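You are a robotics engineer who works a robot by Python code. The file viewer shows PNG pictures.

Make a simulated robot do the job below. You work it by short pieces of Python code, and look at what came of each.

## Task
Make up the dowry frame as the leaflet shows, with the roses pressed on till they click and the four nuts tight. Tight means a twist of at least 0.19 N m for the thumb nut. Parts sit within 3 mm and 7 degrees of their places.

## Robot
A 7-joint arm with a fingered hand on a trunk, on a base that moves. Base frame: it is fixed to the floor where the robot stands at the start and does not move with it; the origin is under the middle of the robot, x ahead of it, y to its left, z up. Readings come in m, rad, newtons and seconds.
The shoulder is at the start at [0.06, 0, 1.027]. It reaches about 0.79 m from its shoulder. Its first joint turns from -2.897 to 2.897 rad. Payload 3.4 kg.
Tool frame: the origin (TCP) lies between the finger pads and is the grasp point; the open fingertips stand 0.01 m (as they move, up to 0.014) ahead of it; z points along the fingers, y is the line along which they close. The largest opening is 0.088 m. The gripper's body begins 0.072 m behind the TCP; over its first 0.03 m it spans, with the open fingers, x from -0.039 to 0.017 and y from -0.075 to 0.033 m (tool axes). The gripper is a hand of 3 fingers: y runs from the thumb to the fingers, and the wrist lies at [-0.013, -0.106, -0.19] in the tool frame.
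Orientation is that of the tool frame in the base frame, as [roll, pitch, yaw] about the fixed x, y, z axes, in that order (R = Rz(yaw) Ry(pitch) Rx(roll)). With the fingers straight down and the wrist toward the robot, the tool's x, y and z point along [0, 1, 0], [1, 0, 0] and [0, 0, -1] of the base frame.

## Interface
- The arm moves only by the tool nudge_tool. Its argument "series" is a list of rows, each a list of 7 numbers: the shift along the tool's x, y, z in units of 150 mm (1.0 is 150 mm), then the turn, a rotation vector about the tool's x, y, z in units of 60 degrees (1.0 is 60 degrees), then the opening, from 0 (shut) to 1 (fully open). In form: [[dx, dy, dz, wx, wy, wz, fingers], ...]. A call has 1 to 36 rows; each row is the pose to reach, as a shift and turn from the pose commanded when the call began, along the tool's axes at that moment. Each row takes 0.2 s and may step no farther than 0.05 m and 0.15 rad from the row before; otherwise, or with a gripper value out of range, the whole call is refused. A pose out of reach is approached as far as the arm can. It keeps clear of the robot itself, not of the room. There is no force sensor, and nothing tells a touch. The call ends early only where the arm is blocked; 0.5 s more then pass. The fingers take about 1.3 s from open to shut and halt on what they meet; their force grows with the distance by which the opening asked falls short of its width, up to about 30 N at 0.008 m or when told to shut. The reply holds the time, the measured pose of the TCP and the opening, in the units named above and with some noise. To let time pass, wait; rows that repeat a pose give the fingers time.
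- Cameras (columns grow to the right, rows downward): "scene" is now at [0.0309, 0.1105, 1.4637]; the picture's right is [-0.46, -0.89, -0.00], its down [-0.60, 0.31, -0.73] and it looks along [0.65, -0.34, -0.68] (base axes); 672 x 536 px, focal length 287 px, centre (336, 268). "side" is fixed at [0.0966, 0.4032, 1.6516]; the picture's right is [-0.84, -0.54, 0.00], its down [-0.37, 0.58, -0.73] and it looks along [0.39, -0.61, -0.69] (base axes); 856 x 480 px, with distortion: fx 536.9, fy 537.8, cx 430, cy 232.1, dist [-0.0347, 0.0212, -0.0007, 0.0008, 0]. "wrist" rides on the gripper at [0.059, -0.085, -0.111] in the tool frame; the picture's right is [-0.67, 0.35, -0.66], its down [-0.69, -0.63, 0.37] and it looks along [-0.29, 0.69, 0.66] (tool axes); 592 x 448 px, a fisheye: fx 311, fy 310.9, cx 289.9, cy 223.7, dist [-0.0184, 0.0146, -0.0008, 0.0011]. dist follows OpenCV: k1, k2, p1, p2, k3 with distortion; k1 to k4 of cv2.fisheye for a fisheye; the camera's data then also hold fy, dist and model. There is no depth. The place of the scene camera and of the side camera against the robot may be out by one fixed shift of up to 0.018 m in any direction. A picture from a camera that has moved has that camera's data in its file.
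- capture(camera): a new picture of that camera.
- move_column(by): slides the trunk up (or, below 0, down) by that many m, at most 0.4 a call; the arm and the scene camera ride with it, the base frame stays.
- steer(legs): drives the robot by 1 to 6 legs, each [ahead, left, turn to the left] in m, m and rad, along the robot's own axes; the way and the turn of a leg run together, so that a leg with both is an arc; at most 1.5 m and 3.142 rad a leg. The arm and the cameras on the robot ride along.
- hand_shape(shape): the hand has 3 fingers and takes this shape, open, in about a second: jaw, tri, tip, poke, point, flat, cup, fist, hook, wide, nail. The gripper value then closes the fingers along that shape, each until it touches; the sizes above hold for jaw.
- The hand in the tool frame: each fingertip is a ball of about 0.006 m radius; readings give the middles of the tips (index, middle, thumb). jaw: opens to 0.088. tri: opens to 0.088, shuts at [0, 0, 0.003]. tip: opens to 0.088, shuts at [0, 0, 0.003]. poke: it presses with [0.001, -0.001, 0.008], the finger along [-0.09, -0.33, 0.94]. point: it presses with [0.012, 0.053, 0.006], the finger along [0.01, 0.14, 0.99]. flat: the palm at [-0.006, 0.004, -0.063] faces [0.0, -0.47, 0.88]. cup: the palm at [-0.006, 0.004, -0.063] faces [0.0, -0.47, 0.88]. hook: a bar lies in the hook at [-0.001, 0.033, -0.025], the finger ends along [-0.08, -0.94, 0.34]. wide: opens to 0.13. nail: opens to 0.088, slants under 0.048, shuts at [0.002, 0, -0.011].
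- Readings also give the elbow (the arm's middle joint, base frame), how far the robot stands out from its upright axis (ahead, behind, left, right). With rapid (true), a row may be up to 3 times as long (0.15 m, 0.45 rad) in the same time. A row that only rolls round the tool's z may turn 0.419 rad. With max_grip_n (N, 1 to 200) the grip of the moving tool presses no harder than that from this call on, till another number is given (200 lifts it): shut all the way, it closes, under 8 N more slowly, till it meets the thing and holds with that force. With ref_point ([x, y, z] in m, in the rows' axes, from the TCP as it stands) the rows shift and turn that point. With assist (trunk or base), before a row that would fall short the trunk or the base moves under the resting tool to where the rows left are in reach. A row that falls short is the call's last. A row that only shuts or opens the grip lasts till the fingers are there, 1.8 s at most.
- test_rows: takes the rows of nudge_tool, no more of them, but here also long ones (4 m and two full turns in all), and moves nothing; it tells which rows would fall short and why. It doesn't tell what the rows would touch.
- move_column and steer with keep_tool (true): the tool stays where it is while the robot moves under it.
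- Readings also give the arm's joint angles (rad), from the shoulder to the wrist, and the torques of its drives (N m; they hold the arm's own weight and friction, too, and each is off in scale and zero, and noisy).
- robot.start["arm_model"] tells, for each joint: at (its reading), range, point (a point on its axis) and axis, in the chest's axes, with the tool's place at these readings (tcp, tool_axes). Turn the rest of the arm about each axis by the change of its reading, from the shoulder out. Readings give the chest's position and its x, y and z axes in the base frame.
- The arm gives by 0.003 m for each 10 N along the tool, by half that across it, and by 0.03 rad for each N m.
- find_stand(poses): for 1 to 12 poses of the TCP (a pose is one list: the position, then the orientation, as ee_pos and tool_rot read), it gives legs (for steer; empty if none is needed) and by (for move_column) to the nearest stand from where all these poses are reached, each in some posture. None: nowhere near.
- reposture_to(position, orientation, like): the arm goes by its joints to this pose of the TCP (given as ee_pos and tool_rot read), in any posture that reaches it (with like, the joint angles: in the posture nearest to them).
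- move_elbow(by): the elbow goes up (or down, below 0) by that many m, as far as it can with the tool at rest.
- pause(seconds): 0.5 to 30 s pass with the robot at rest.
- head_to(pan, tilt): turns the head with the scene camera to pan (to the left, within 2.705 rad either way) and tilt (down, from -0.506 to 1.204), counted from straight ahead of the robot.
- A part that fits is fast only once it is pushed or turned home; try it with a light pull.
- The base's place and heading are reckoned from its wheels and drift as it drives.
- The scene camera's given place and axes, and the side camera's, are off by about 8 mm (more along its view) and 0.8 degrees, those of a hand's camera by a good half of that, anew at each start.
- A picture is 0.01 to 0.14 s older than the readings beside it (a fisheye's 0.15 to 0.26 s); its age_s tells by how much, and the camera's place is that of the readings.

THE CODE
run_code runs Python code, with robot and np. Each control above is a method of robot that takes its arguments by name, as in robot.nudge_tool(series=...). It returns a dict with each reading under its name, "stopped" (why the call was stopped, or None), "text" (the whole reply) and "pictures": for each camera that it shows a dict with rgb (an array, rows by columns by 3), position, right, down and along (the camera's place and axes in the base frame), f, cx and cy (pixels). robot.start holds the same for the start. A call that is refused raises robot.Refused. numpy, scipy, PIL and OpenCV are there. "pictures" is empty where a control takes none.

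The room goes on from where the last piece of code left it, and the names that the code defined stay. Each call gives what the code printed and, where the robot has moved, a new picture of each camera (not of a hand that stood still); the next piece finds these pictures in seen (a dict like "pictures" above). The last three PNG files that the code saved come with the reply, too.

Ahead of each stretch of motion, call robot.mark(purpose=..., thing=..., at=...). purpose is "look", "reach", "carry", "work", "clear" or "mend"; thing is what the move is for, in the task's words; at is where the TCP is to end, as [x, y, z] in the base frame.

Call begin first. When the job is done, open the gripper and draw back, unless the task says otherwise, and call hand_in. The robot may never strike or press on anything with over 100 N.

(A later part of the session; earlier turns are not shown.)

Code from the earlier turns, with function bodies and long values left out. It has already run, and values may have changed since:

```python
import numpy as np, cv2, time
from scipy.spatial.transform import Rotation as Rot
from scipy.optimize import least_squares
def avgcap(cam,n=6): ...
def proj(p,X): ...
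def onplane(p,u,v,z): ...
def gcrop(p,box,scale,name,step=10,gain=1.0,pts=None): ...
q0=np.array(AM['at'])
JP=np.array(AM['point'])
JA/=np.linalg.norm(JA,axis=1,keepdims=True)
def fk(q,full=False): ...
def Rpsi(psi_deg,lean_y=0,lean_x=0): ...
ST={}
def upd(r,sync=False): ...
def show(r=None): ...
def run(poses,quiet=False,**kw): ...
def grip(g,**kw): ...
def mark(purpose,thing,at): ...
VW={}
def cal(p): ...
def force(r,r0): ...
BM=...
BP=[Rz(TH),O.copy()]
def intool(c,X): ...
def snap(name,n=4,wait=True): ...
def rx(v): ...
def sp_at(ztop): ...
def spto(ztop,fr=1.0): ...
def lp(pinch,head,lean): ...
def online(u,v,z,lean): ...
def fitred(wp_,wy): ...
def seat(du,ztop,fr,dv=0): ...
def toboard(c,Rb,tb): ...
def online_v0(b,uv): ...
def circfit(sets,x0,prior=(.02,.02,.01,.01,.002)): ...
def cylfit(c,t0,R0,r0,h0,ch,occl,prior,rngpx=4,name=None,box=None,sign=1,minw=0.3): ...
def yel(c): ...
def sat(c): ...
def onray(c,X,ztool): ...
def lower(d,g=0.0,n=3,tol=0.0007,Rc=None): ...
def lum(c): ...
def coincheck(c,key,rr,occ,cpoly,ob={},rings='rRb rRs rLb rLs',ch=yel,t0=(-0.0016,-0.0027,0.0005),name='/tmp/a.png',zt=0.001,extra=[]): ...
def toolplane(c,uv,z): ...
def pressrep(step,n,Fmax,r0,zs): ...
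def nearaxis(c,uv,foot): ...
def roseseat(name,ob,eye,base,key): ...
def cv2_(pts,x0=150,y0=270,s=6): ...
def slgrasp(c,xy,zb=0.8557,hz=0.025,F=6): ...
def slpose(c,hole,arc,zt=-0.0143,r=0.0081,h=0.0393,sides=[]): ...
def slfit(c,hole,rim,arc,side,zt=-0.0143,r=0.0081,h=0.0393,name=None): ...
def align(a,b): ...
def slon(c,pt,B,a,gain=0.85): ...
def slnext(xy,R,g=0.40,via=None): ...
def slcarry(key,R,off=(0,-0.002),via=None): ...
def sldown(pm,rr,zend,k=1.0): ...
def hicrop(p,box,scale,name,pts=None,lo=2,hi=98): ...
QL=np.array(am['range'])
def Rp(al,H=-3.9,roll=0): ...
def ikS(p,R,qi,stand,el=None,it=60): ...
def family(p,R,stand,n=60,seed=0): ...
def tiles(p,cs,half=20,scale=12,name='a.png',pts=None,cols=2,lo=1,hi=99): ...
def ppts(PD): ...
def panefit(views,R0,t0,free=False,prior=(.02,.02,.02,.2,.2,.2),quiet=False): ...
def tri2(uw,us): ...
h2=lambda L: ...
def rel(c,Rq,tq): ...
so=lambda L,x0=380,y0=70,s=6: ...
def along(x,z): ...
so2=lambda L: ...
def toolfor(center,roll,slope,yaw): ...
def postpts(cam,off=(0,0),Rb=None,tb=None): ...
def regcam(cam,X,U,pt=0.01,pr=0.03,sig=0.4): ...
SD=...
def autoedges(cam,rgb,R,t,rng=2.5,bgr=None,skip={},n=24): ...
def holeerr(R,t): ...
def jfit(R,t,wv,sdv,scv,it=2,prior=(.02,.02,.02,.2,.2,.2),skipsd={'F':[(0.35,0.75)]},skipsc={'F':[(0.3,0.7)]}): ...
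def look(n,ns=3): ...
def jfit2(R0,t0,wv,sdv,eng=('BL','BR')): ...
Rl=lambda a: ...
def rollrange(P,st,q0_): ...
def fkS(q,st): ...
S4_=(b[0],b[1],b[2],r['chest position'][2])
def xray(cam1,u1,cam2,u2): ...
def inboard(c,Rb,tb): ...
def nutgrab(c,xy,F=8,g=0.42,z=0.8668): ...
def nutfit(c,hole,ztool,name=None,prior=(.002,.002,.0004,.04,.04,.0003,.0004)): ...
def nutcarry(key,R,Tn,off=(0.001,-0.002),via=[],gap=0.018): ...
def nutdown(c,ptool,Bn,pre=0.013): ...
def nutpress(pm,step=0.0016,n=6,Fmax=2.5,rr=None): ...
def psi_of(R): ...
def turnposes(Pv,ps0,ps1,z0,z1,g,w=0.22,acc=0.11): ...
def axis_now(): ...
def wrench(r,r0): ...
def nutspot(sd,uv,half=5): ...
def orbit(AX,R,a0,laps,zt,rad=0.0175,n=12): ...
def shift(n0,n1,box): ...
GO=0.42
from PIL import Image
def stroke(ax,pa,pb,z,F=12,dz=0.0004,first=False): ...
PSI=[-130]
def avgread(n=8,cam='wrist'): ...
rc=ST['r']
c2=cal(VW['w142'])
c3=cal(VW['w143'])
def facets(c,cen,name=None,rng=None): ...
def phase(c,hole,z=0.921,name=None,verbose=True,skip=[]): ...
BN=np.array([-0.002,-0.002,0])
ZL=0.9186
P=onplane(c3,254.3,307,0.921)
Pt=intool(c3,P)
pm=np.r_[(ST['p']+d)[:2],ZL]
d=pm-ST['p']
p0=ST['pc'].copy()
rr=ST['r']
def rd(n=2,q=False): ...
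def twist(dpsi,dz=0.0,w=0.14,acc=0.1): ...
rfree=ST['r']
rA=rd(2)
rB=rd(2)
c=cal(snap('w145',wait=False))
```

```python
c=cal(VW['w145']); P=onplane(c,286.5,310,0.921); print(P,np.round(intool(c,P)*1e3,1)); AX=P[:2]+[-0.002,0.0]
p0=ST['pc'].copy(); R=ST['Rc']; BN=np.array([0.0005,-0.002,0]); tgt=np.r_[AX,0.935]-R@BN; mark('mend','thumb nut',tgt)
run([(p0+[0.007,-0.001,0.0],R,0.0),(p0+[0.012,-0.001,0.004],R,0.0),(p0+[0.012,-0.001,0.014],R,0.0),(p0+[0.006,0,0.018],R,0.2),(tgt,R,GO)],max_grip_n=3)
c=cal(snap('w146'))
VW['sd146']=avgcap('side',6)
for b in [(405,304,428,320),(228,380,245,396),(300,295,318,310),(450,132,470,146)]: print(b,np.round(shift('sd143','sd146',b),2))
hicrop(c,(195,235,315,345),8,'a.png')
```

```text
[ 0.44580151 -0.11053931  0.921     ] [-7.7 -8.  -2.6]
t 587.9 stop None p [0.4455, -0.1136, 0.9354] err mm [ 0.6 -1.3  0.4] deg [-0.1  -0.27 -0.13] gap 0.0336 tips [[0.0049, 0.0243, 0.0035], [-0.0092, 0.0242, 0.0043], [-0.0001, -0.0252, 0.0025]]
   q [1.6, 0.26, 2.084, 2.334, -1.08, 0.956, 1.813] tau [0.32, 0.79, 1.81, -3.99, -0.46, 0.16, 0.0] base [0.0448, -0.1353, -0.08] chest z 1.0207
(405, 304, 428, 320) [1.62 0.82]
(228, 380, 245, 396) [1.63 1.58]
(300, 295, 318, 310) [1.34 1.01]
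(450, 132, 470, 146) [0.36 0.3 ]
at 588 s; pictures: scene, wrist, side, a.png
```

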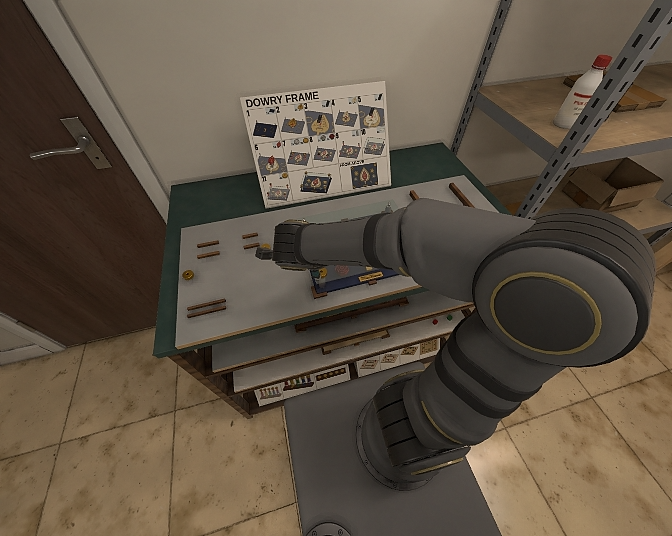

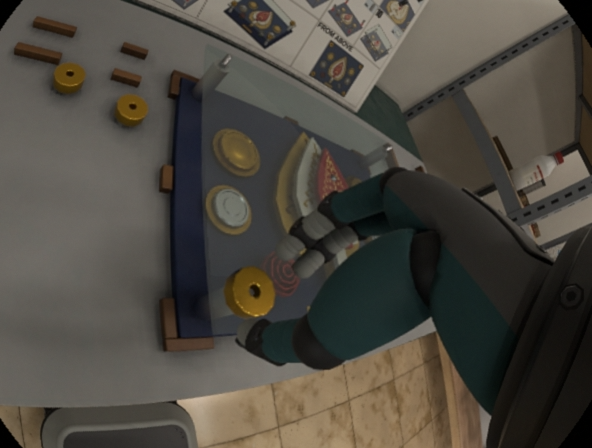

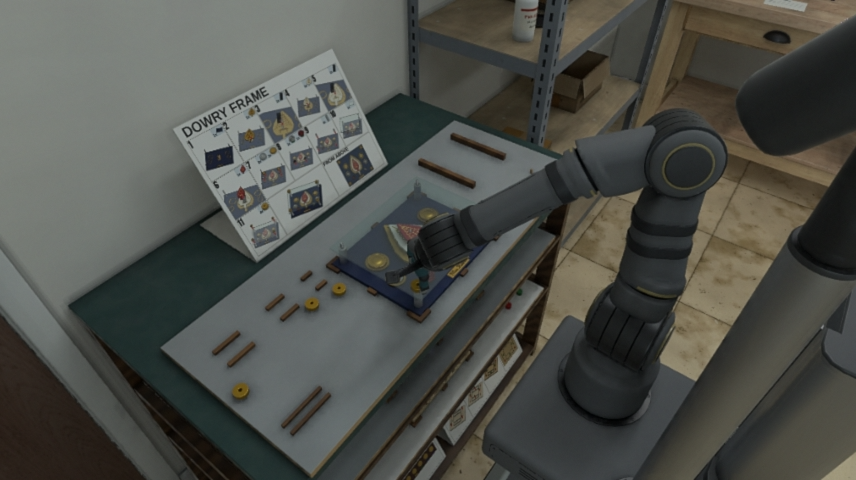

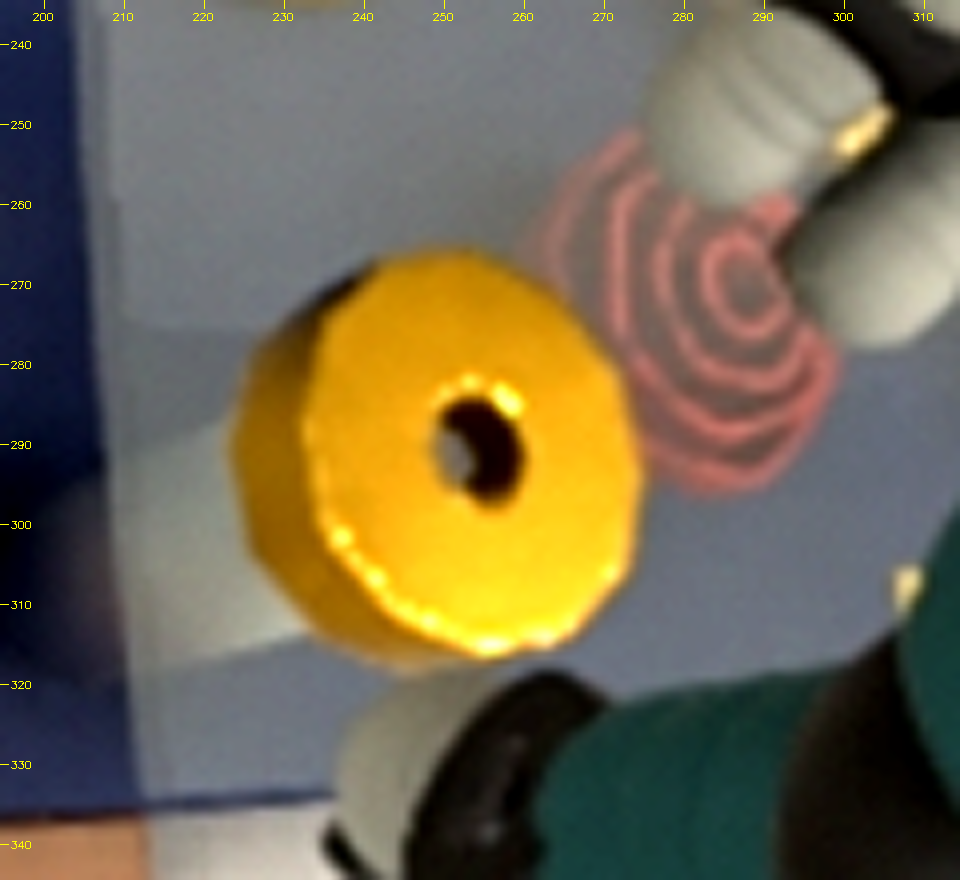

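```python
phase(c,(254.5,290.7),name='b.png'); P=onplane(c,254.5,290.7,0.921); Pt=intool(c,P); print(P,np.round(Pt*1e3,1))
for zz in (-0.001,-0.0026):
    for x in (-2,0.5): print(zz,x,np.round(proj(c,c['tp']+c['tR']@[x*1e-3,-0.002,zz]),1))
for tp in ST['r']['fingertips']: print(tp,np.round(proj(c,c['tp']+c['tR']@tp),1))
print(robot.start['text'][:3000])
```

```text
corner at 19.5 n 92 cost 0.166 0.828 r [13.11 -0.1   0.21]
[ 0.44578943 -0.11101283  0.921     ] [ 3.5 -0.6 14.6]
-0.001 -2 [280.8 293.2]
-0.001 0.5 [277.1 289.9]
-0.0026 -2 [283.  292.5]
-0.0026 0.5 [279.3 289.2]
[0.0049, 0.0243, 0.0035] [285.3 248.3]
[-0.0085, 0.0247, 0.0028] [303.3 264.1]
[-0.0001, -0.0252, 0.0025] [252.5 332.2]
t: 0.0
ee_pos: [0.1835, -0.2875, 1.1671]
tool_rot: [3.142, -0.001, 1.571]
finger_gap: 0.0876
shape: jaw
fingertips: [[0.0047, 0.0489, 0.0017], [-0.0087, 0.05, 0.0031], [-0.0002, -0.0499, 0.0009]]
joint angles: [0.262, -0.326, -0.969, 1.609, 0.339, 1.496, -1.223]
joint torques: [-0.21, -0.45, 1.91, -4.48, 0.44, -0.14, 0.03]
elbow: [-0.0086, -0.0104, 1.2808]
trunk travel left (down, up): [-0.5, 0.09]
robot x, y, heading: [0.0044, 0.0022, -0.004]
stands out: [0.247, 0.245, 0.24, 0.345]
chest position: [-0.0013, 0.0008, 1.0269]
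chest axes: [[1.0, 0.0, 0.001], [0.0, 1.0, -0.0002], [-0.001, 0.0002, 1.0]]
head pan, tilt: [-0.476, 0.747]
at 588 s; pictures: b.png
```

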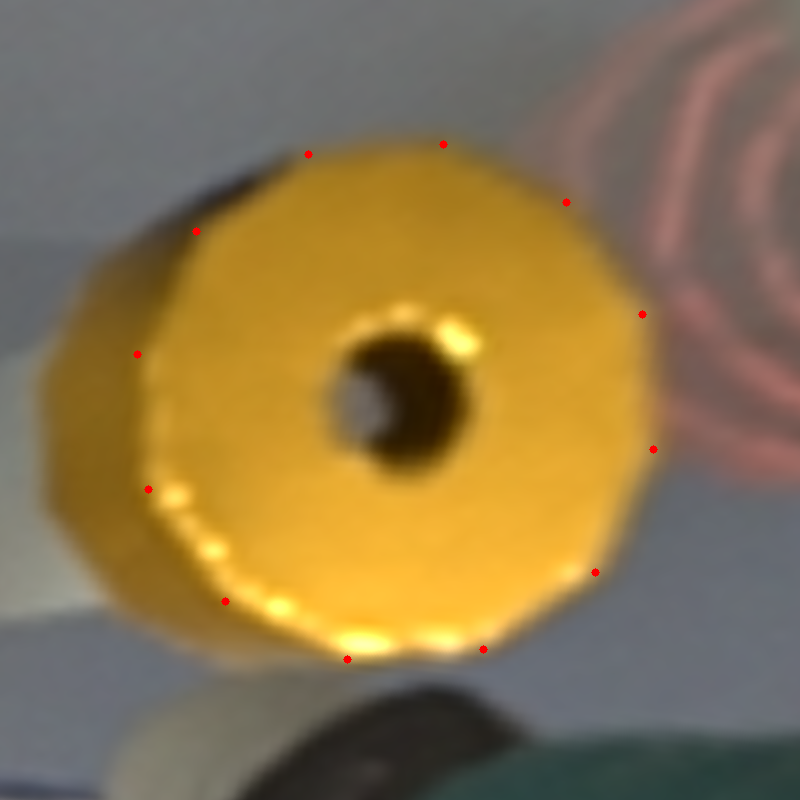

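```python
d=c['tR']@np.r_[Pt[:2]-BN[:2],0]; pm=np.r_[(ST['p']+d)[:2],ZL]; d=pm-ST['p']; p0=ST['pc'].copy(); mark('mend','thumb nut',pm); rr=ST['r']
run([(p0+d*np.array(f),ST['Rc'],g_) for f,g_ in (((.7,.7,.25),GO),((1,1,.65),GO),((1,1,.93),GO),((1,1,1),GO-0.05))],quiet=True,max_grip_n=200); print('miss',np.round((pm-ST['p'])*1e3,1),np.round(force(ST['r'],rr),1))
c=cal(snap('w147')); show(); hicrop(c,(215,235,335,345),8,'a.png')
```

```text
miss [ 0.1 -0.8 -0.8] [-0.7  0.   3.6]
t 590.0 stop None p [0.4468, -0.1112, 0.9194] err mm [-1.1 -0.2  0.9] deg [-0.1  -0.27 -0.13] gap 0.0322 tips [[0.0054, 0.0219, 0.0032], [-0.0092, 0.0224, 0.0029], [-0.0004, -0.0231, 0.0029]]
   q [1.566, 0.169, 2.023, 2.346, -1.056, 0.864, 1.834] tau [-0.26, 0.83, 1.18, -3.48, -0.19, -0.07, 0.04] base [0.0448, -0.1353, -0.08] chest z 1.0207
at 590 s; pictures: scene, wrist, side, a.png
```

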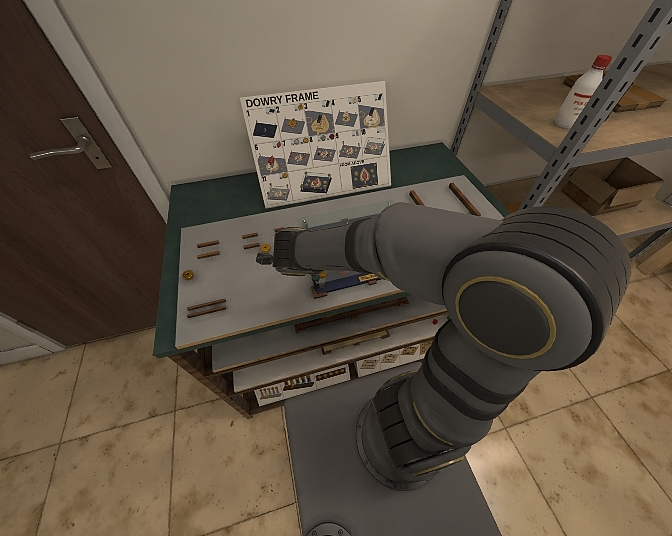

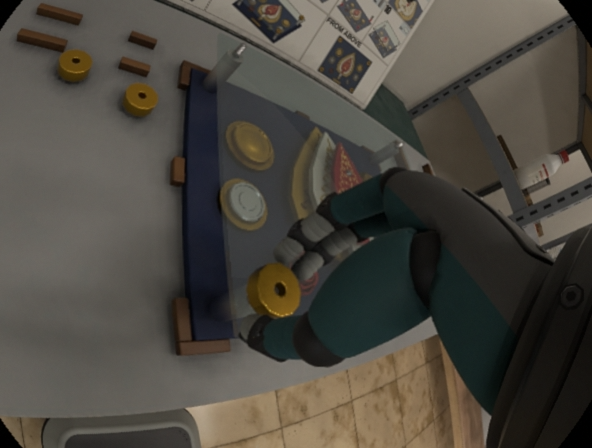

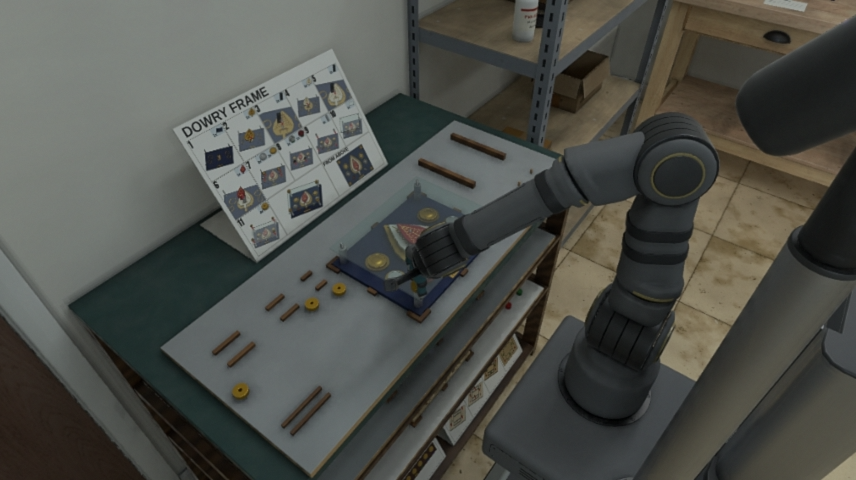

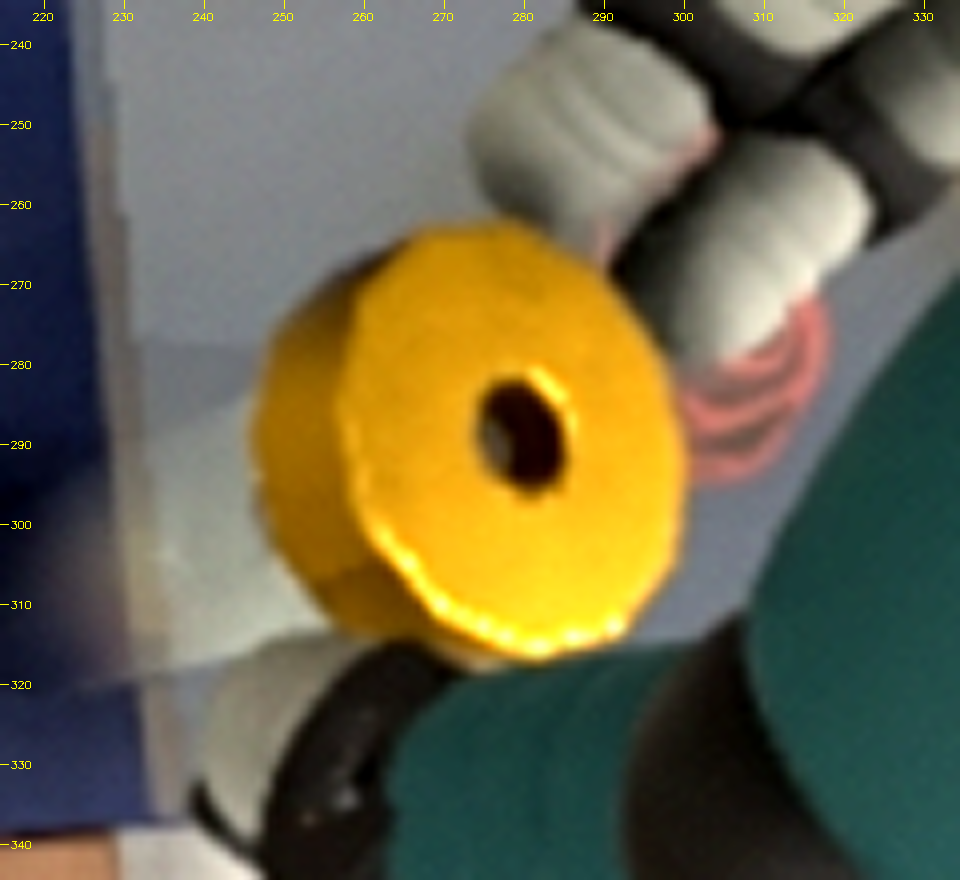

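```python
def tips(r): return np.round(np.array(r['fingertips'])*1e3,1).tolist()
def tighten(angs=(0.5,1.5,4,12,21,28),g=0.1,dtool=(0,0,0),gopen=0.38):
    r0=ST['r']; ax=ST['pc']+ST['Rc']@(BN+np.array(dtool)); ps=[]
    for a in angs:
        R=Rpsi(PSI[0]-a); ps.append((ax-R@BN,R,g))
    mark('work','thumb nut',ps[-1][0])
    r1=run(ps,quiet=True,max_grip_n=200); PSI[0]-=angs[-1]; e1=ST['p']-ST['pc']; dr=np.degrees(Rot.from_matrix(ST['R']@ST['Rc'].T).as_rotvec())
    off=r1['fingertips'][2][1]>-0.009
    if off:
        p0=ST['pc'].copy(); R=ST['Rc']; u=R@[0.6,0.8,0]; mark('mend','thumb nut',p0+[0,0,0.017])
        r2=run([(p0+u*0.007,R,g),(p0+u*0.011+[0,0,0.005],R,g),(p0+u*0.011+[0,0,0.014],R,g),(p0+u*0.005+[0,0,0.018],R,0.25),(p0+[0,0,0.017],R,GO)],quiet=True)
    else: r2=grip(gopen,quiet=True)
    print('SLIPPED' if off else 'held','t',r0['t'],r1['t'],r2['t'],'gap',r1['finger_gap'],'tips',tips(r1),'err tool',np.round(ST['Rc'].T@e1*1e3,1),'deg',np.round(dr,2),'z',r1['ee_pos'][2])
    print(' tau0',r0['joint torques'],'\n tau1',r1['joint torques'],'\n tau2',r2['joint torques'])
    F,T=wrench(r1,r2); print(' F tool',np.round(ST['Rc'].T@F,1),'T',np.round(T,3)); return r0,r1,r2
T3=tighten(dtool=(-0.0007,0.001,0))
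c=cal(snap('w148')); print(ST['r']['joint torques']); hicrop(c,(215,235,335,345),8,'a.png')
```

```text
held t 590.0 591.9 593.4 gap 0.0145 tips [[10.0, 12.2, 3.5], [-8.6, 7.9, -0.5], [-5.9, -13.9, 1.5]] err tool [-4.2 -1.8  1.8] deg [-0.21 -0.01 -0.21] z 0.9167
 tau0 [-0.26, 0.83, 1.18, -3.48, -0.19, -0.07, 0.04] 
 tau1 [-0.31, 4.12, -1.62, -6.75, -1.27, -1.57, 0.3] 
 tau2 [-0.11, 3.5, -0.99, -4.02, -0.38, 0.12, 0.03]
 F tool [-9.2 -3.8 -1.5] T [ 0.003  0.012 -0.065]
[-0.17, 3.54, -1.01, -4.0, -0.37, 0.12, 0.03]
at 597 s; pictures: scene, wrist, side, a.png
```

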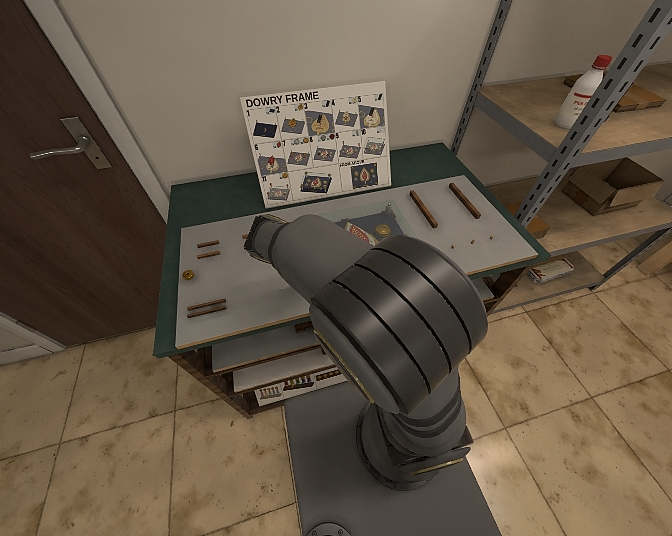

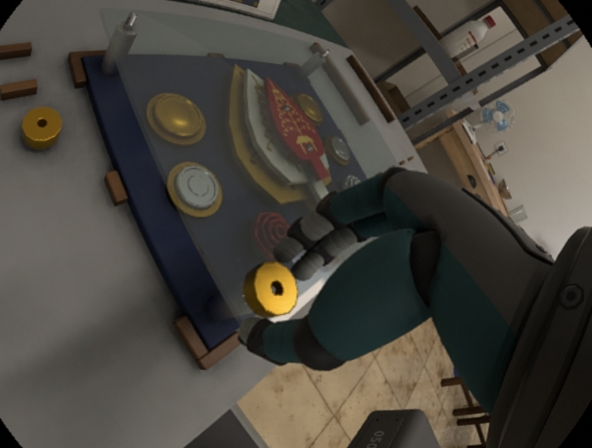

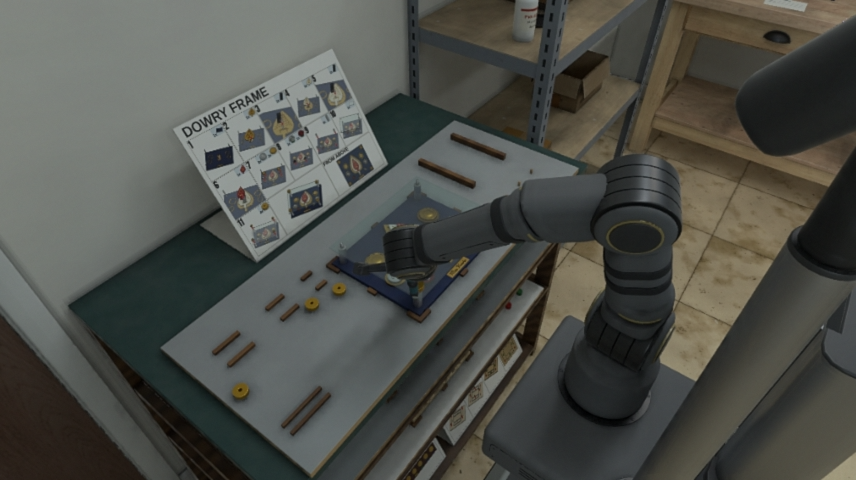

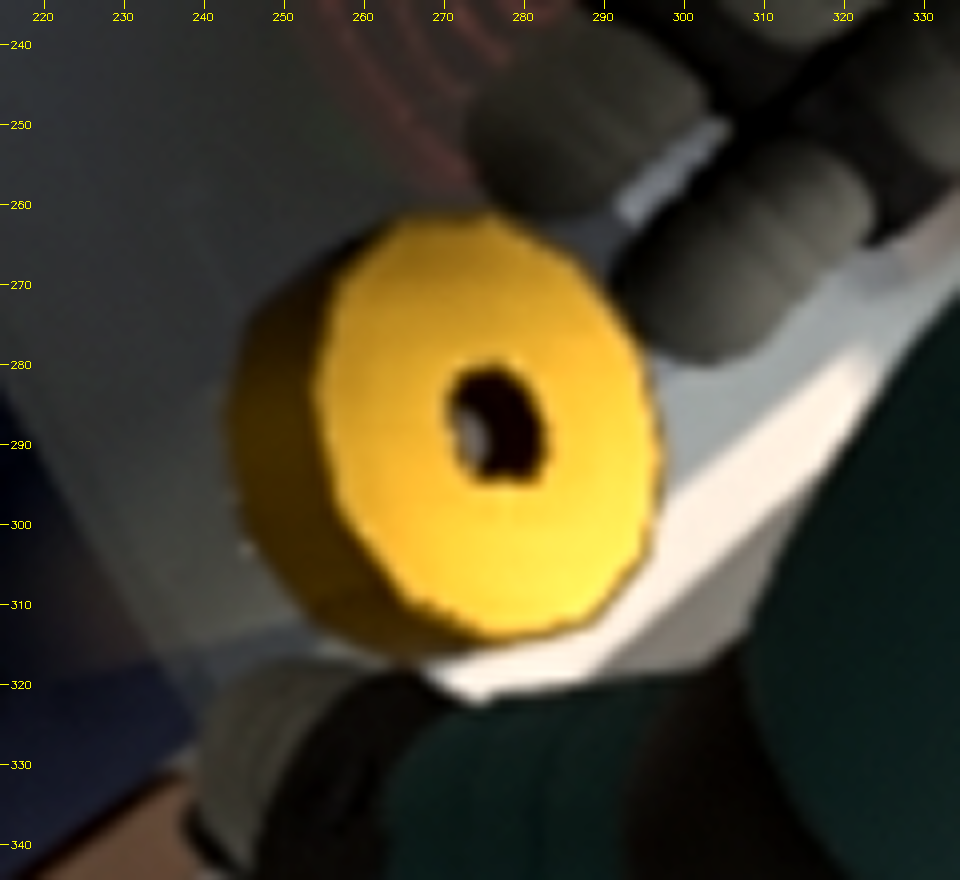

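```python
phase(c,(276.6,287.7),name='b.png'); phase(cal(VW['w147']),(279.7,289)); P=onplane(c,276.6,287.7,0.921); Pt=intool(c,P); print(P,np.round(Pt*1e3,1)); show()
def axes_tool(q):
    p,R,pts,axs=fk(q,True); return (pts-p)@R,axs@R
pt,axx=axes_tool(ST['q']); print(np.round(pt,4)); print(np.round(axx,3)); print(np.round(np.c_[np.cross(axx,-pt),axx],3))
```

```text
corner at 19.5 n 93 cost 0.164 0.895 r [ 1.267e+01  1.000e-02 -2.000e-01]
corner at 18.5 n 92 cost 0.156 0.875 r [13.07 -0.06  0.07]
[ 0.44664575 -0.11001363  0.921     ] [ 1.6 -1.7 -1.6]
t 594.3 stop None p [0.4469, -0.1126, 0.9188] err mm [-0.3 -0.   0.3] deg [ 0.   -0.12 -0.26] gap 0.0343 tips [[0.0051, 0.0228, 0.0032], [-0.0088, 0.0232, 0.0028], [0.0002, -0.0237, 0.0011]]
   q [1.616, -0.206, 2.021, 2.152, -0.564, 0.981, 1.916] tau [-0.17, 3.54, -1.01, -4.0, -0.37, 0.12, 0.03] base [0.0447, -0.1353, -0.08] chest z 1.0206
[[-0.3353 -0.0873  0.051 ]
 [-0.335  -0.0874 -0.1025]
 [-0.3278 -0.1018 -0.179 ]
 [-0.277  -0.1351 -0.3541]
 [-0.1779 -0.1291 -0.3195]
 [-0.0127 -0.1059 -0.1899]
 [-0.0127 -0.0638 -0.1339]]
[[-0.002  0.     1.   ]
 [ 0.899  0.437  0.002]
 [ 0.092 -0.184 -0.979]
 [-0.006 -0.983  0.184]
 [ 0.782  0.11   0.614]
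 [-0.338 -0.751  0.566]
 [-0.     0.602  0.799]]
[[-0.087  0.335 -0.    -0.002  0.     1.   ]
 [ 0.045 -0.092 -0.068  0.899  0.437  0.002]
 [ 0.067 -0.337  0.07   0.092 -0.184 -0.979]
 [-0.373  0.053  0.271 -0.006 -0.983  0.184]
 [-0.044 -0.141  0.081  0.782  0.11   0.614]
 [-0.203  0.071 -0.026 -0.338 -0.751  0.566]
 [ 0.03   0.01  -0.008 -0.     0.602  0.799]]
at 597 s; pictures: b.png
```

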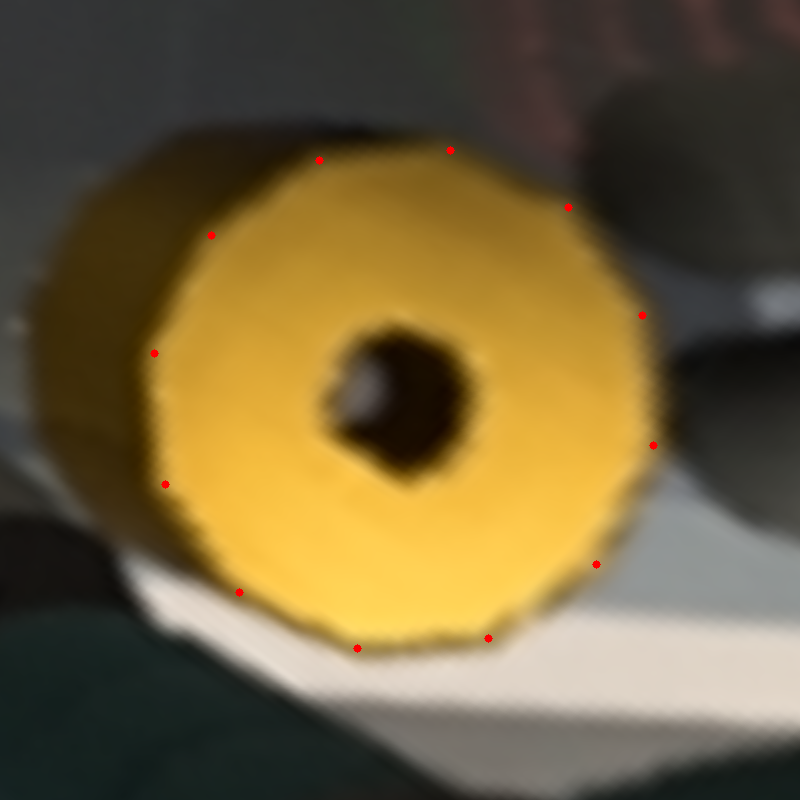

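```python
found={}
def scan(n,v,d=0):
    if isinstance(v,dict) and 'joint torques' in v and 'joint angles' in v: found[n]=v
    elif d<2 and isinstance(v,(list,tuple)) and len(v)<50:
        for i,x in enumerate(v): scan(f'{n}[{i}]',x,d+1)
for n,v in list(globals().items()): scan(n,v)
for n,v in sorted(found.items(),key=lambda kv:kv[1]['t']): print(n,v['t'],v.get('shape'),v['finger_gap'],np.round(v['ee_pos'],3),np.round(v['joint angles'],2),np.round(v['joint torques'],2))
```

```text
rP0 419.8 jaw 0.0239 [ 0.667 -0.6    0.884] [ 1.2   1.32  1.4   1.09  1.91 -1.23 -0.13] [-1.100e-01 -1.249e+01  5.780e+00 -1.370e+00 -4.000e-02  2.200e-01
 -1.000e-02]
rg 524.4 jaw 0.0196 [ 0.454 -0.108  0.921] [ 0.87  1.42  1.71  1.59 -0.77  1.8  -1.66] [-0.22 -9.5   6.72 -0.57  0.45  0.04  0.03]
rb 561.0 jaw 0.0136 [ 0.457 -0.105  0.919] [ 2.25  0.22  2.45  2.44 -0.71  0.28  0.71] [ 1.33  3.08  0.15 -4.8  -0.36 -0.24  0.  ]
rc 563.7 jaw 0.0137 [ 0.454 -0.113  0.919] [ 2.15 -0.77  2.13  1.56  0.25  1.69  2.45] [-0.89  8.95 -2.74 -3.6   0.39  0.97 -0.02]
r0 568.2 jaw 0.0371 [ 0.452 -0.105  0.92 ] [ 1.22  1.42  1.76  1.94 -0.85  1.3  -0.95] [-0.35 -8.22  6.58 -1.02  0.39 -0.26  0.07]
ra 570.1 jaw 0.0158 [ 0.452 -0.106  0.921] [ 1.22  1.42  1.76  1.94 -0.85  1.3  -0.95] [ 0.01 -7.94  7.07 -1.68  0.06 -0.75 -0.03]
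rb2 572.1 jaw 0.0122 [ 0.456 -0.105  0.921] [ 1.66  0.54  1.95  2.44 -1.29  0.56  1.12] [ 1.5  -2.21  2.   -4.93 -0.49  0.53  0.15]
rb3 573.7 jaw 0.0027 [ 0.463 -0.106  0.922] [ 1.61  0.28  2.01  2.37 -1.19  0.71  1.59] [-0.67  0.52  1.77 -0.37  1.17  1.27 -0.24]
rb4 574.2 jaw 0.0013 [ 0.464 -0.106  0.922] [ 1.61  0.28  2.01  2.37 -1.19  0.71  1.58] [-0.53  0.19  2.06  0.35  1.18  1.25 -0.23]
rfree 578.6 jaw 0.0309 [ 0.451 -0.11   0.919] [ 1.66  0.31  2.06  2.41 -1.21  0.73  1.6 ] [-0.04  0.03  1.87 -4.2  -0.3  -0.03  0.02]
rA 580.8 jaw 0.0137 [ 0.453 -0.106  0.918] [ 1.66  0.31  2.06  2.41 -1.21  0.73  1.61] [ 0.5  -0.24  1.02 -3.92 -0.32  0.48 -0.03]
rB 582.7 jaw 0.0086 [ 0.457 -0.111  0.918] [ 1.58  0.11  2.01  2.32 -1.01  0.82  1.8 ] [ 0.04  0.61  0.06 -1.05  0.66  1.93 -0.31]
rr 588.4 jaw 0.0358 [ 0.444 -0.113  0.935] [ 1.6   0.26  2.09  2.34 -1.08  0.96  1.81] [-0.23  0.3   1.49 -4.37 -0.37  0.04  0.03]
T3[0] 590.0 jaw 0.0322 [ 0.447 -0.111  0.919] [ 1.57  0.17  2.02  2.35 -1.06  0.86  1.83] [-0.26  0.83  1.18 -3.48 -0.19 -0.07  0.04]
T3[1] 591.9 jaw 0.0145 [ 0.443 -0.112  0.917] [ 1.61 -0.2   2.02  2.16 -0.57  0.98  1.92] [-0.31  4.12 -1.62 -6.75 -1.27 -1.57  0.3 ]
T3[2] 593.4 jaw 0.0351 [ 0.447 -0.113  0.919] [ 1.62 -0.21  2.02  2.15 -0.56  0.98  1.92] [-0.11  3.5  -0.99 -4.02 -0.38  0.12  0.03]
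at 597 s; pictures: none, as the robot has not moved
```

```python
FREE=[([0.873,1.424,1.71,1.59,-0.771,1.803,-1.66],[0.0,-9.6,6.57,-0.37,0.41,0.05,0.07]),
([1.655,0.389,2.084,2.367,-1.187,0.824,1.536],[-0.5,-0.45,1.95,-4.54,-0.25,-0.03,0.0]),
([1.655,0.389,2.084,2.365,-1.185,0.824,1.536],[-0.16,-0.42,2.16,-4.38,-0.33,-0.08,0.02]),
([1.662,0.323,2.063,2.409,-1.21,0.738,1.6],[-0.09,0.32,1.86,-4.27,-0.32,-0.03,0.03]),
([1.6,0.26,2.084,2.334,-1.08,0.956,1.813],[0.32,0.79,1.81,-3.99,-0.46,0.16,0.0]),
([1.616,-0.206,2.021,2.152,-0.564,0.981,1.916],[-0.17,3.54,-1.01,-4.0,-0.37,0.12,0.03]),
(rc['joint angles'],[-0.1,9.22,-3.58,-3.36,-0.34,0.31,0.01]),
([0.262,-0.326,-0.969,1.609,0.339,1.496,-1.223],[-0.21,-0.45,1.91,-4.48,0.44,-0.14,0.03])]
FREE+=[(r['joint angles'],r['joint torques']) for r in (found['r0'],rfree,found['rr'],T3[0],T3[2])]
def greg(q):
    R=np.eye(3); t=np.zeros(3); pts=[];axs=[]; Ts=[]
    for i in range(7):
        pts.append(R@JP[i]+t); axs.append(R@JA[i]); Ri=Rot.from_rotvec(JA[i]*(q[i]-q0[i])).as_matrix(); ti=JP[i]-Ri@JP[i]; t=R@ti+t; R=R@Ri; Ts.append((R,t))
    Y=np.zeros((7,35)); g=np.array([0,0,9.81])
    for k in range(7):
        R,t=Ts[k]
        for j in range(k+1):
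            Y[j,4*k]=axs[j]@np.cross(R@JP[k]+t-pts[j],g)
            for a in range(3): Y[j,4*k+1+a]=axs[j]@np.cross(R[:,a],g)
    Y[:,28:]=np.eye(7); return Y
SG=np.array([.25,.3,.25,.15,.06,.06,.03])
def fitg():
    global GP,GC
    A=np.vstack([greg(q)/SG[:,None] for q,t in FREE]); b=np.concatenate([np.array(t)/SG for q,t in FREE])
    pr=np.r_[np.tile([1.0,.1,.1,.1],7),[.3,.3,.3,.2,.08,.08,.05]]; m0=np.r_[np.tile([1.0,0,0,0],7),np.zeros(7)]
    A2=np.r_[A,np.diag(1/pr)]; GC=np.linalg.inv(A2.T@A2); GP=GC@A2.T@np.r_[b,m0/pr]
    print('rms',np.round(np.sqrt((((A@GP-b).reshape(-1,7)*SG)**2).mean(0)),3))
fitg()
def ext(r,nut=(-0.002,-0.002,0.002),v=True):
    """force and twist that the nut puts on the hand (tool axes); twist > 0 is tightening"""
    q=np.array(r['joint angles']); Y=greg(q); d=np.array(r['joint torques'])-Y@GP; pt,a=axes_tool(q); J=np.c_[np.cross(a,np.array(nut)-pt),a]
    C=np.diag(SG**2)+Y@GC@Y.T; Wi=np.linalg.inv(C); P=np.diag(1/np.array([15,15,15,.05,.05,.5])**2); S=np.linalg.inv(J.T@Wi@J+P); x=S@J.T@Wi@(-d)
    if v: print('t',r['t'],'F',np.round(x[:3],1),'twist %.3f +- %.3f'%(-x[5],np.sqrt(S[5,5])),'res',np.round(d+J@x,2))
    return x[:3],-x[5]
for n,nu in (('rg',(-2,-2)),('rb',(-6,-1)),('rc',(-5.5,-1.5)),('ra',(-2.6,-4)),('rb2',(-5.5,-2)),('rb3',(-9.7,-8.7)),('rb4',(-9.7,-8.7)),('rA',(-4,-1)),('rB',(-7.7,-8)),('T3[1]',(4.5,-1))):
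    print(n,end=' '); ext(found[n],(nu[0]*1e-3,nu[1]*1e-3,0.002))
```

```text
rms [0.186 0.152 0.11  0.222 0.053 0.05  0.021]
rg t 524.4 F [ 0.1 -0.1  0.2] twist 0.001 +- 0.044 res [-0.03  0.27  0.15 -0.   -0.01  0.01  0.  ]
rb t 561.0 F [ 2.9 -1.7 -0.1] twist 0.044 +- 0.048 res [ 0.33  0.41  0.19  0.15 -0.07 -0.04  0.02]
rc t 563.7 F [3.9 0.5 1.2] twist 0.125 +- 0.044 res [ 0.45 -0.78 -0.01 -0.18  0.03  0.04 -0.01]
ra t 570.1 F [2.6 0.1 0.6] twist 0.035 +- 0.046 res [ 0.01  0.19  0.09  0.03 -0.01  0.    0.  ]
rb2 t 572.1 F [ 3.7 -0.9  0.8] twist 0.288 +- 0.046 res [ 0.02 -0.19  0.2   0.05 -0.04  0.02  0.01]
rb3 t 573.7 F [ 6.6 14.8  5.2] twist 0.026 +- 0.043 res [-0.05  0.24 -0.45 -0.13  0.08 -0.02 -0.02]
rb4 t 574.2 F [ 6.4 14.5  2.9] twist 0.018 +- 0.043 res [ 0.1   0.08  0.04 -0.    0.01 -0.   -0.  ]
rA t 580.8 F [2.3 0.1 0.4] twist 0.024 +- 0.044 res [-0.09 -0.14 -0.11 -0.05  0.02  0.   -0.  ]
rB t 582.7 F [10.2  8.1  4.7] twist 0.099 +- 0.042 res [-0.22 -0.55 -0.36 -0.12  0.05 -0.   -0.01]
T3[1] t 591.9 F [-9.1 -3.5 -1.1] twist -0.098 +- 0.044 res [-0.48  0.55 -0.21  0.15 -0.05 -0.01  0.01]
at 597 s; pictures: none, as the robot has not moved
```

```python
print(S4_); print(ST['r']['stands out'], ST['r']['robot x, y, heading'])
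print(BP); print({k:np.round(v,4) for k,v in BM.items() if k in('FLt','FRt','BLt','BRt')})
sd=avgcap('side',6); gcrop(sd,(280,180,700,480),3,'a.png',20,2.0)
sc=avgcap('scene',6); gcrop(sc,(150,220,570,536),3,'b.png',20,1.3)
```

```text
(0.0449, -0.1352, -0.08, 1.0206)
[0.434, 0.279, 0.269, 0.278] [0.0447, -0.1353, -0.08]
[array([[ 0.997735 ,  0.0672672,  0.       ],
       [-0.0672672,  0.997735 , -0.       ],
       [-0.       ,  0.       ,  1.       ]]), array([ 0.53643009, -0.23550371,  0.866     ])]
{'FLt': array([-0.091 ,  0.1218,  0.0508]), 'BLt': array([0.091 , 0.1218, 0.0508]), 'FRt': array([-0.091 , -0.1218,  0.0508]), 'BRt': array([ 0.091 , -0.1218,  0.0508])}
at 608 s; pictures: a.png, b.png
```

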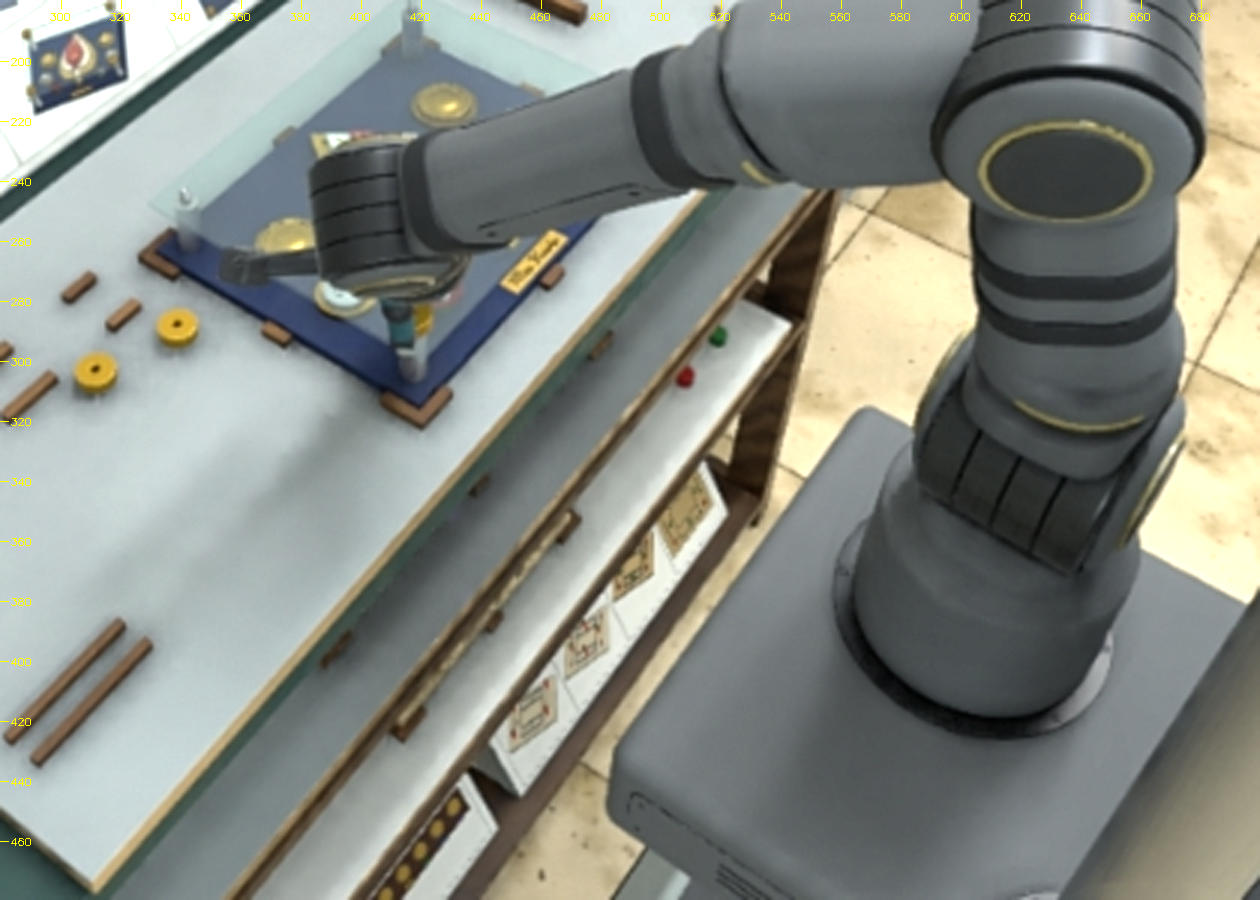

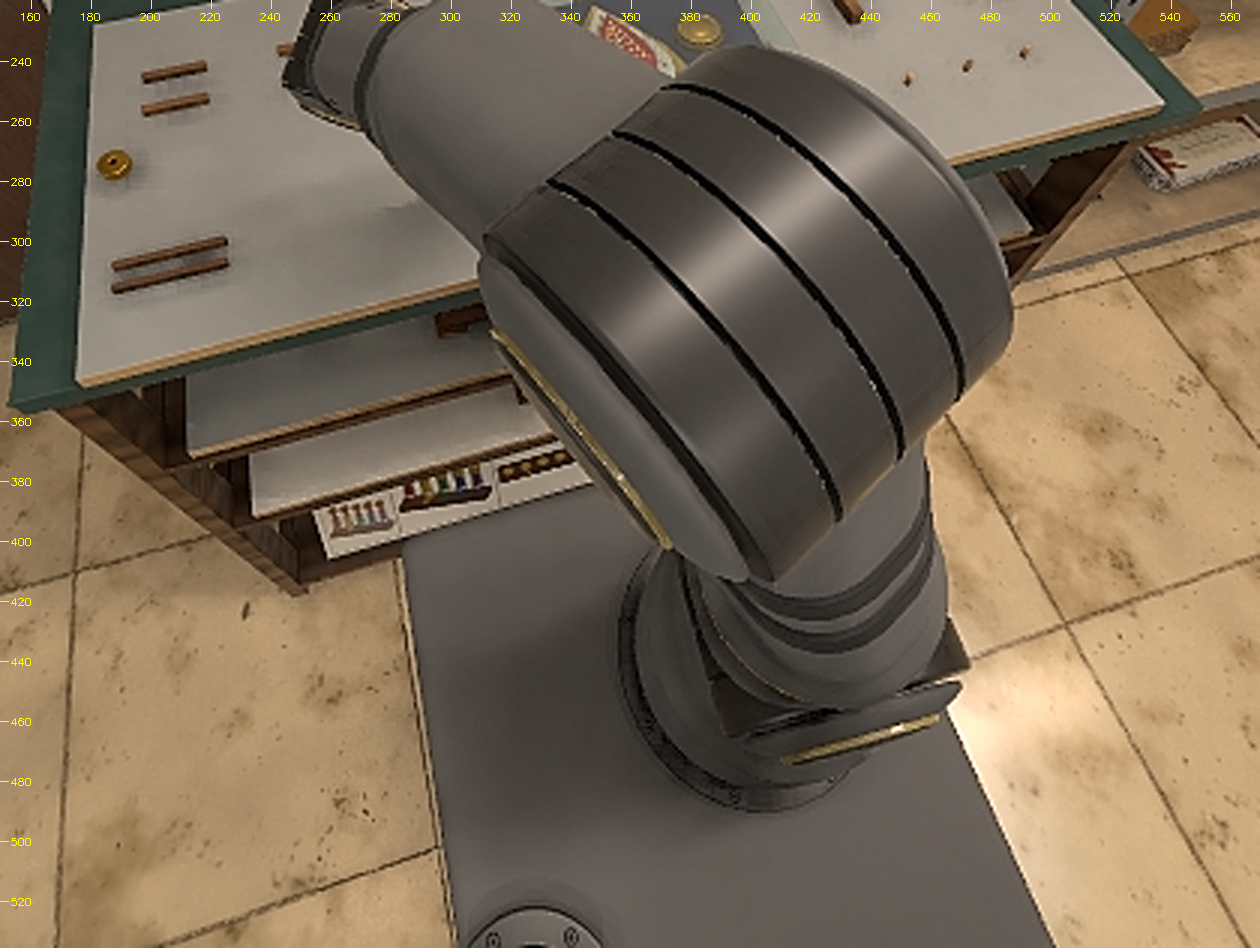

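```python
S=dict(SD); print('top edge',[np.round(onplane(S,u,v,0.845),3) for u,v in ((317,479),(400,383),(522,246))],'foot',np.round(onplane(S,532,354,0),3),np.round(onplane(sc,249,417,0),3))
print('top (scene)',[np.round(onplane(sc,u,v,0.845),3) for u,v in ((153,356),(549,256))])
print('chest corners',[np.round(onplane(S,u,v,0.82),3) for u,v in ((567,316),(484,438))])
for b in [(405,304,428,320),(228,380,245,396),(300,295,318,310),(450,132,470,146)]: VW['sd148']=sd; print(b,np.round(shift('sd146','sd148',b),2))
# roll ranges: any posture on a continuous branch, by a joint-limit-avoiding IK
def ikN(p,R,q,stand):
    A=Rot.from_rotvec([0,0,stand[2]]).as_matrix(); c0=np.array([stand[0]-0.002,stand[1]+0.0015,stand[3]]); pc=A.T@(np.array(p)-c0); Rc_=A.T@R; q=np.array(q,float); mid=QL.mean(1); hw=(QL[:,1]-QL[:,0])/2
    for i in range(40):
        pp,RR,pts,axs=fk(q,True); e=np.r_[pc-pp,0.2*Rot.from_matrix(Rc_@RR.T).as_rotvec()]
        if np.linalg.norm(e)<5e-5 and i>3: break
        J=np.r_[np.cross(axs,pp-pts).T,0.2*axs.T]; Jp=J.T@np.linalg.inv(J@J.T+1e-5*np.eye(6)); dq=Jp@e
        if i<3: dq+=(np.eye(7)-Jp@J)@(-0.15*((q-mid)/hw)**7)
        q=np.clip(q+dq*min(1,0.3/np.abs(dq).max()),QL[:,0]+[0,0,0,0.1,0,0,0],QL[:,1])
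    return q,np.linalg.norm(e)
def rng_(P,stand):
    out=[]
    for sg in (1,-1):
        q=np.array([1.655,0.539,1.95,2.435,-1.29,0.565,1.122]); last=None
        for a in range(0,220,4):
            q,e=ikN(np.r_[P,0.92],Rpsi(sg*a),q,stand)
            if a==0: q,e=ikN(np.r_[P,0.92],Rpsi(0),q,stand)
            if e>5e-4: break
            last=sg*a
        out.append(last)
    return out
PO=dict(FL=(0.446,-0.111),BL=(0.628,-0.121),FR=(0.433,-0.354),BR=(0.615,-0.364))
for st in [S4_,(0.085,-0.24,-0.08,1.02),(0.105,-0.24,-0.08,1.02),(0.085,-0.20,-0.08,1.02),(0.085,-0.24,-0.08,1.10)]:
    print(st,{k:rng_(v,st) for k,v in PO.items()})
```

```text
top edge [array([0.398, 0.229, 0.845]), array([0.386, 0.034, 0.845]), array([ 0.355, -0.37 ,  0.845])] foot [ 0.366 -0.717  0.   ] [0.446 0.289 0.   ]
top (scene) [array([0.414, 0.294, 0.845]), array([ 0.363, -0.704,  0.845])]
chest corners [array([ 0.209, -0.269,  0.82 ]), array([0.227, 0.031, 0.82 ])]
(405, 304, 428, 320) [-0.15 -0.01]
(228, 380, 245, 396) [-0.03 -0.01]
(300, 295, 318, 310) [ 0.   -0.01]
(450, 132, 470, 146) [0.01 0.01]
(0.0449, -0.1352, -0.08, 1.0206) {'FL': [216, -208], 'BL': [104, -112], 'FR': [172, -216], 'BR': [56, -120]}
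(0.085, -0.24, -0.08, 1.02) {'FL': [216, -192], 'BL': [132, -112], 'FR': [204, -4], 'BR': [112, -148]}
(0.105, -0.24, -0.08, 1.02) {'FL': [None, None], 'BL': [144, -124], 'FR': [None, None], 'BR': [120, -160]}
(0.085, -0.2, -0.08, 1.02) {'FL': [None, None], 'BL': [132, -124], 'FR': [196, -216], 'BR': [100, -148]}
(0.085, -0.24, -0.08, 1.1) {'FL': [None, None], 'BL': [136, -120], 'FR': [None, None], 'BR': [120, -160]}
at 608 s; pictures: none, as the robot has not moved
```

```python
c7=cal(VW['w147']); c8=cal(VW['w148']); c6=cal(VW['w146'])
tiles(c7,[(142,98),(75,65),(240,52),(398,147)],20,12,'a.png'); tiles(c8,[(42,126),(130,22),(315,50),(277,288)],20,12,'b.png')
gcrop(sd,(215,240,365,410),6,'c.png',10,2.0)
```

```text
at 608 s; pictures: a.png, b.png, c.png
```

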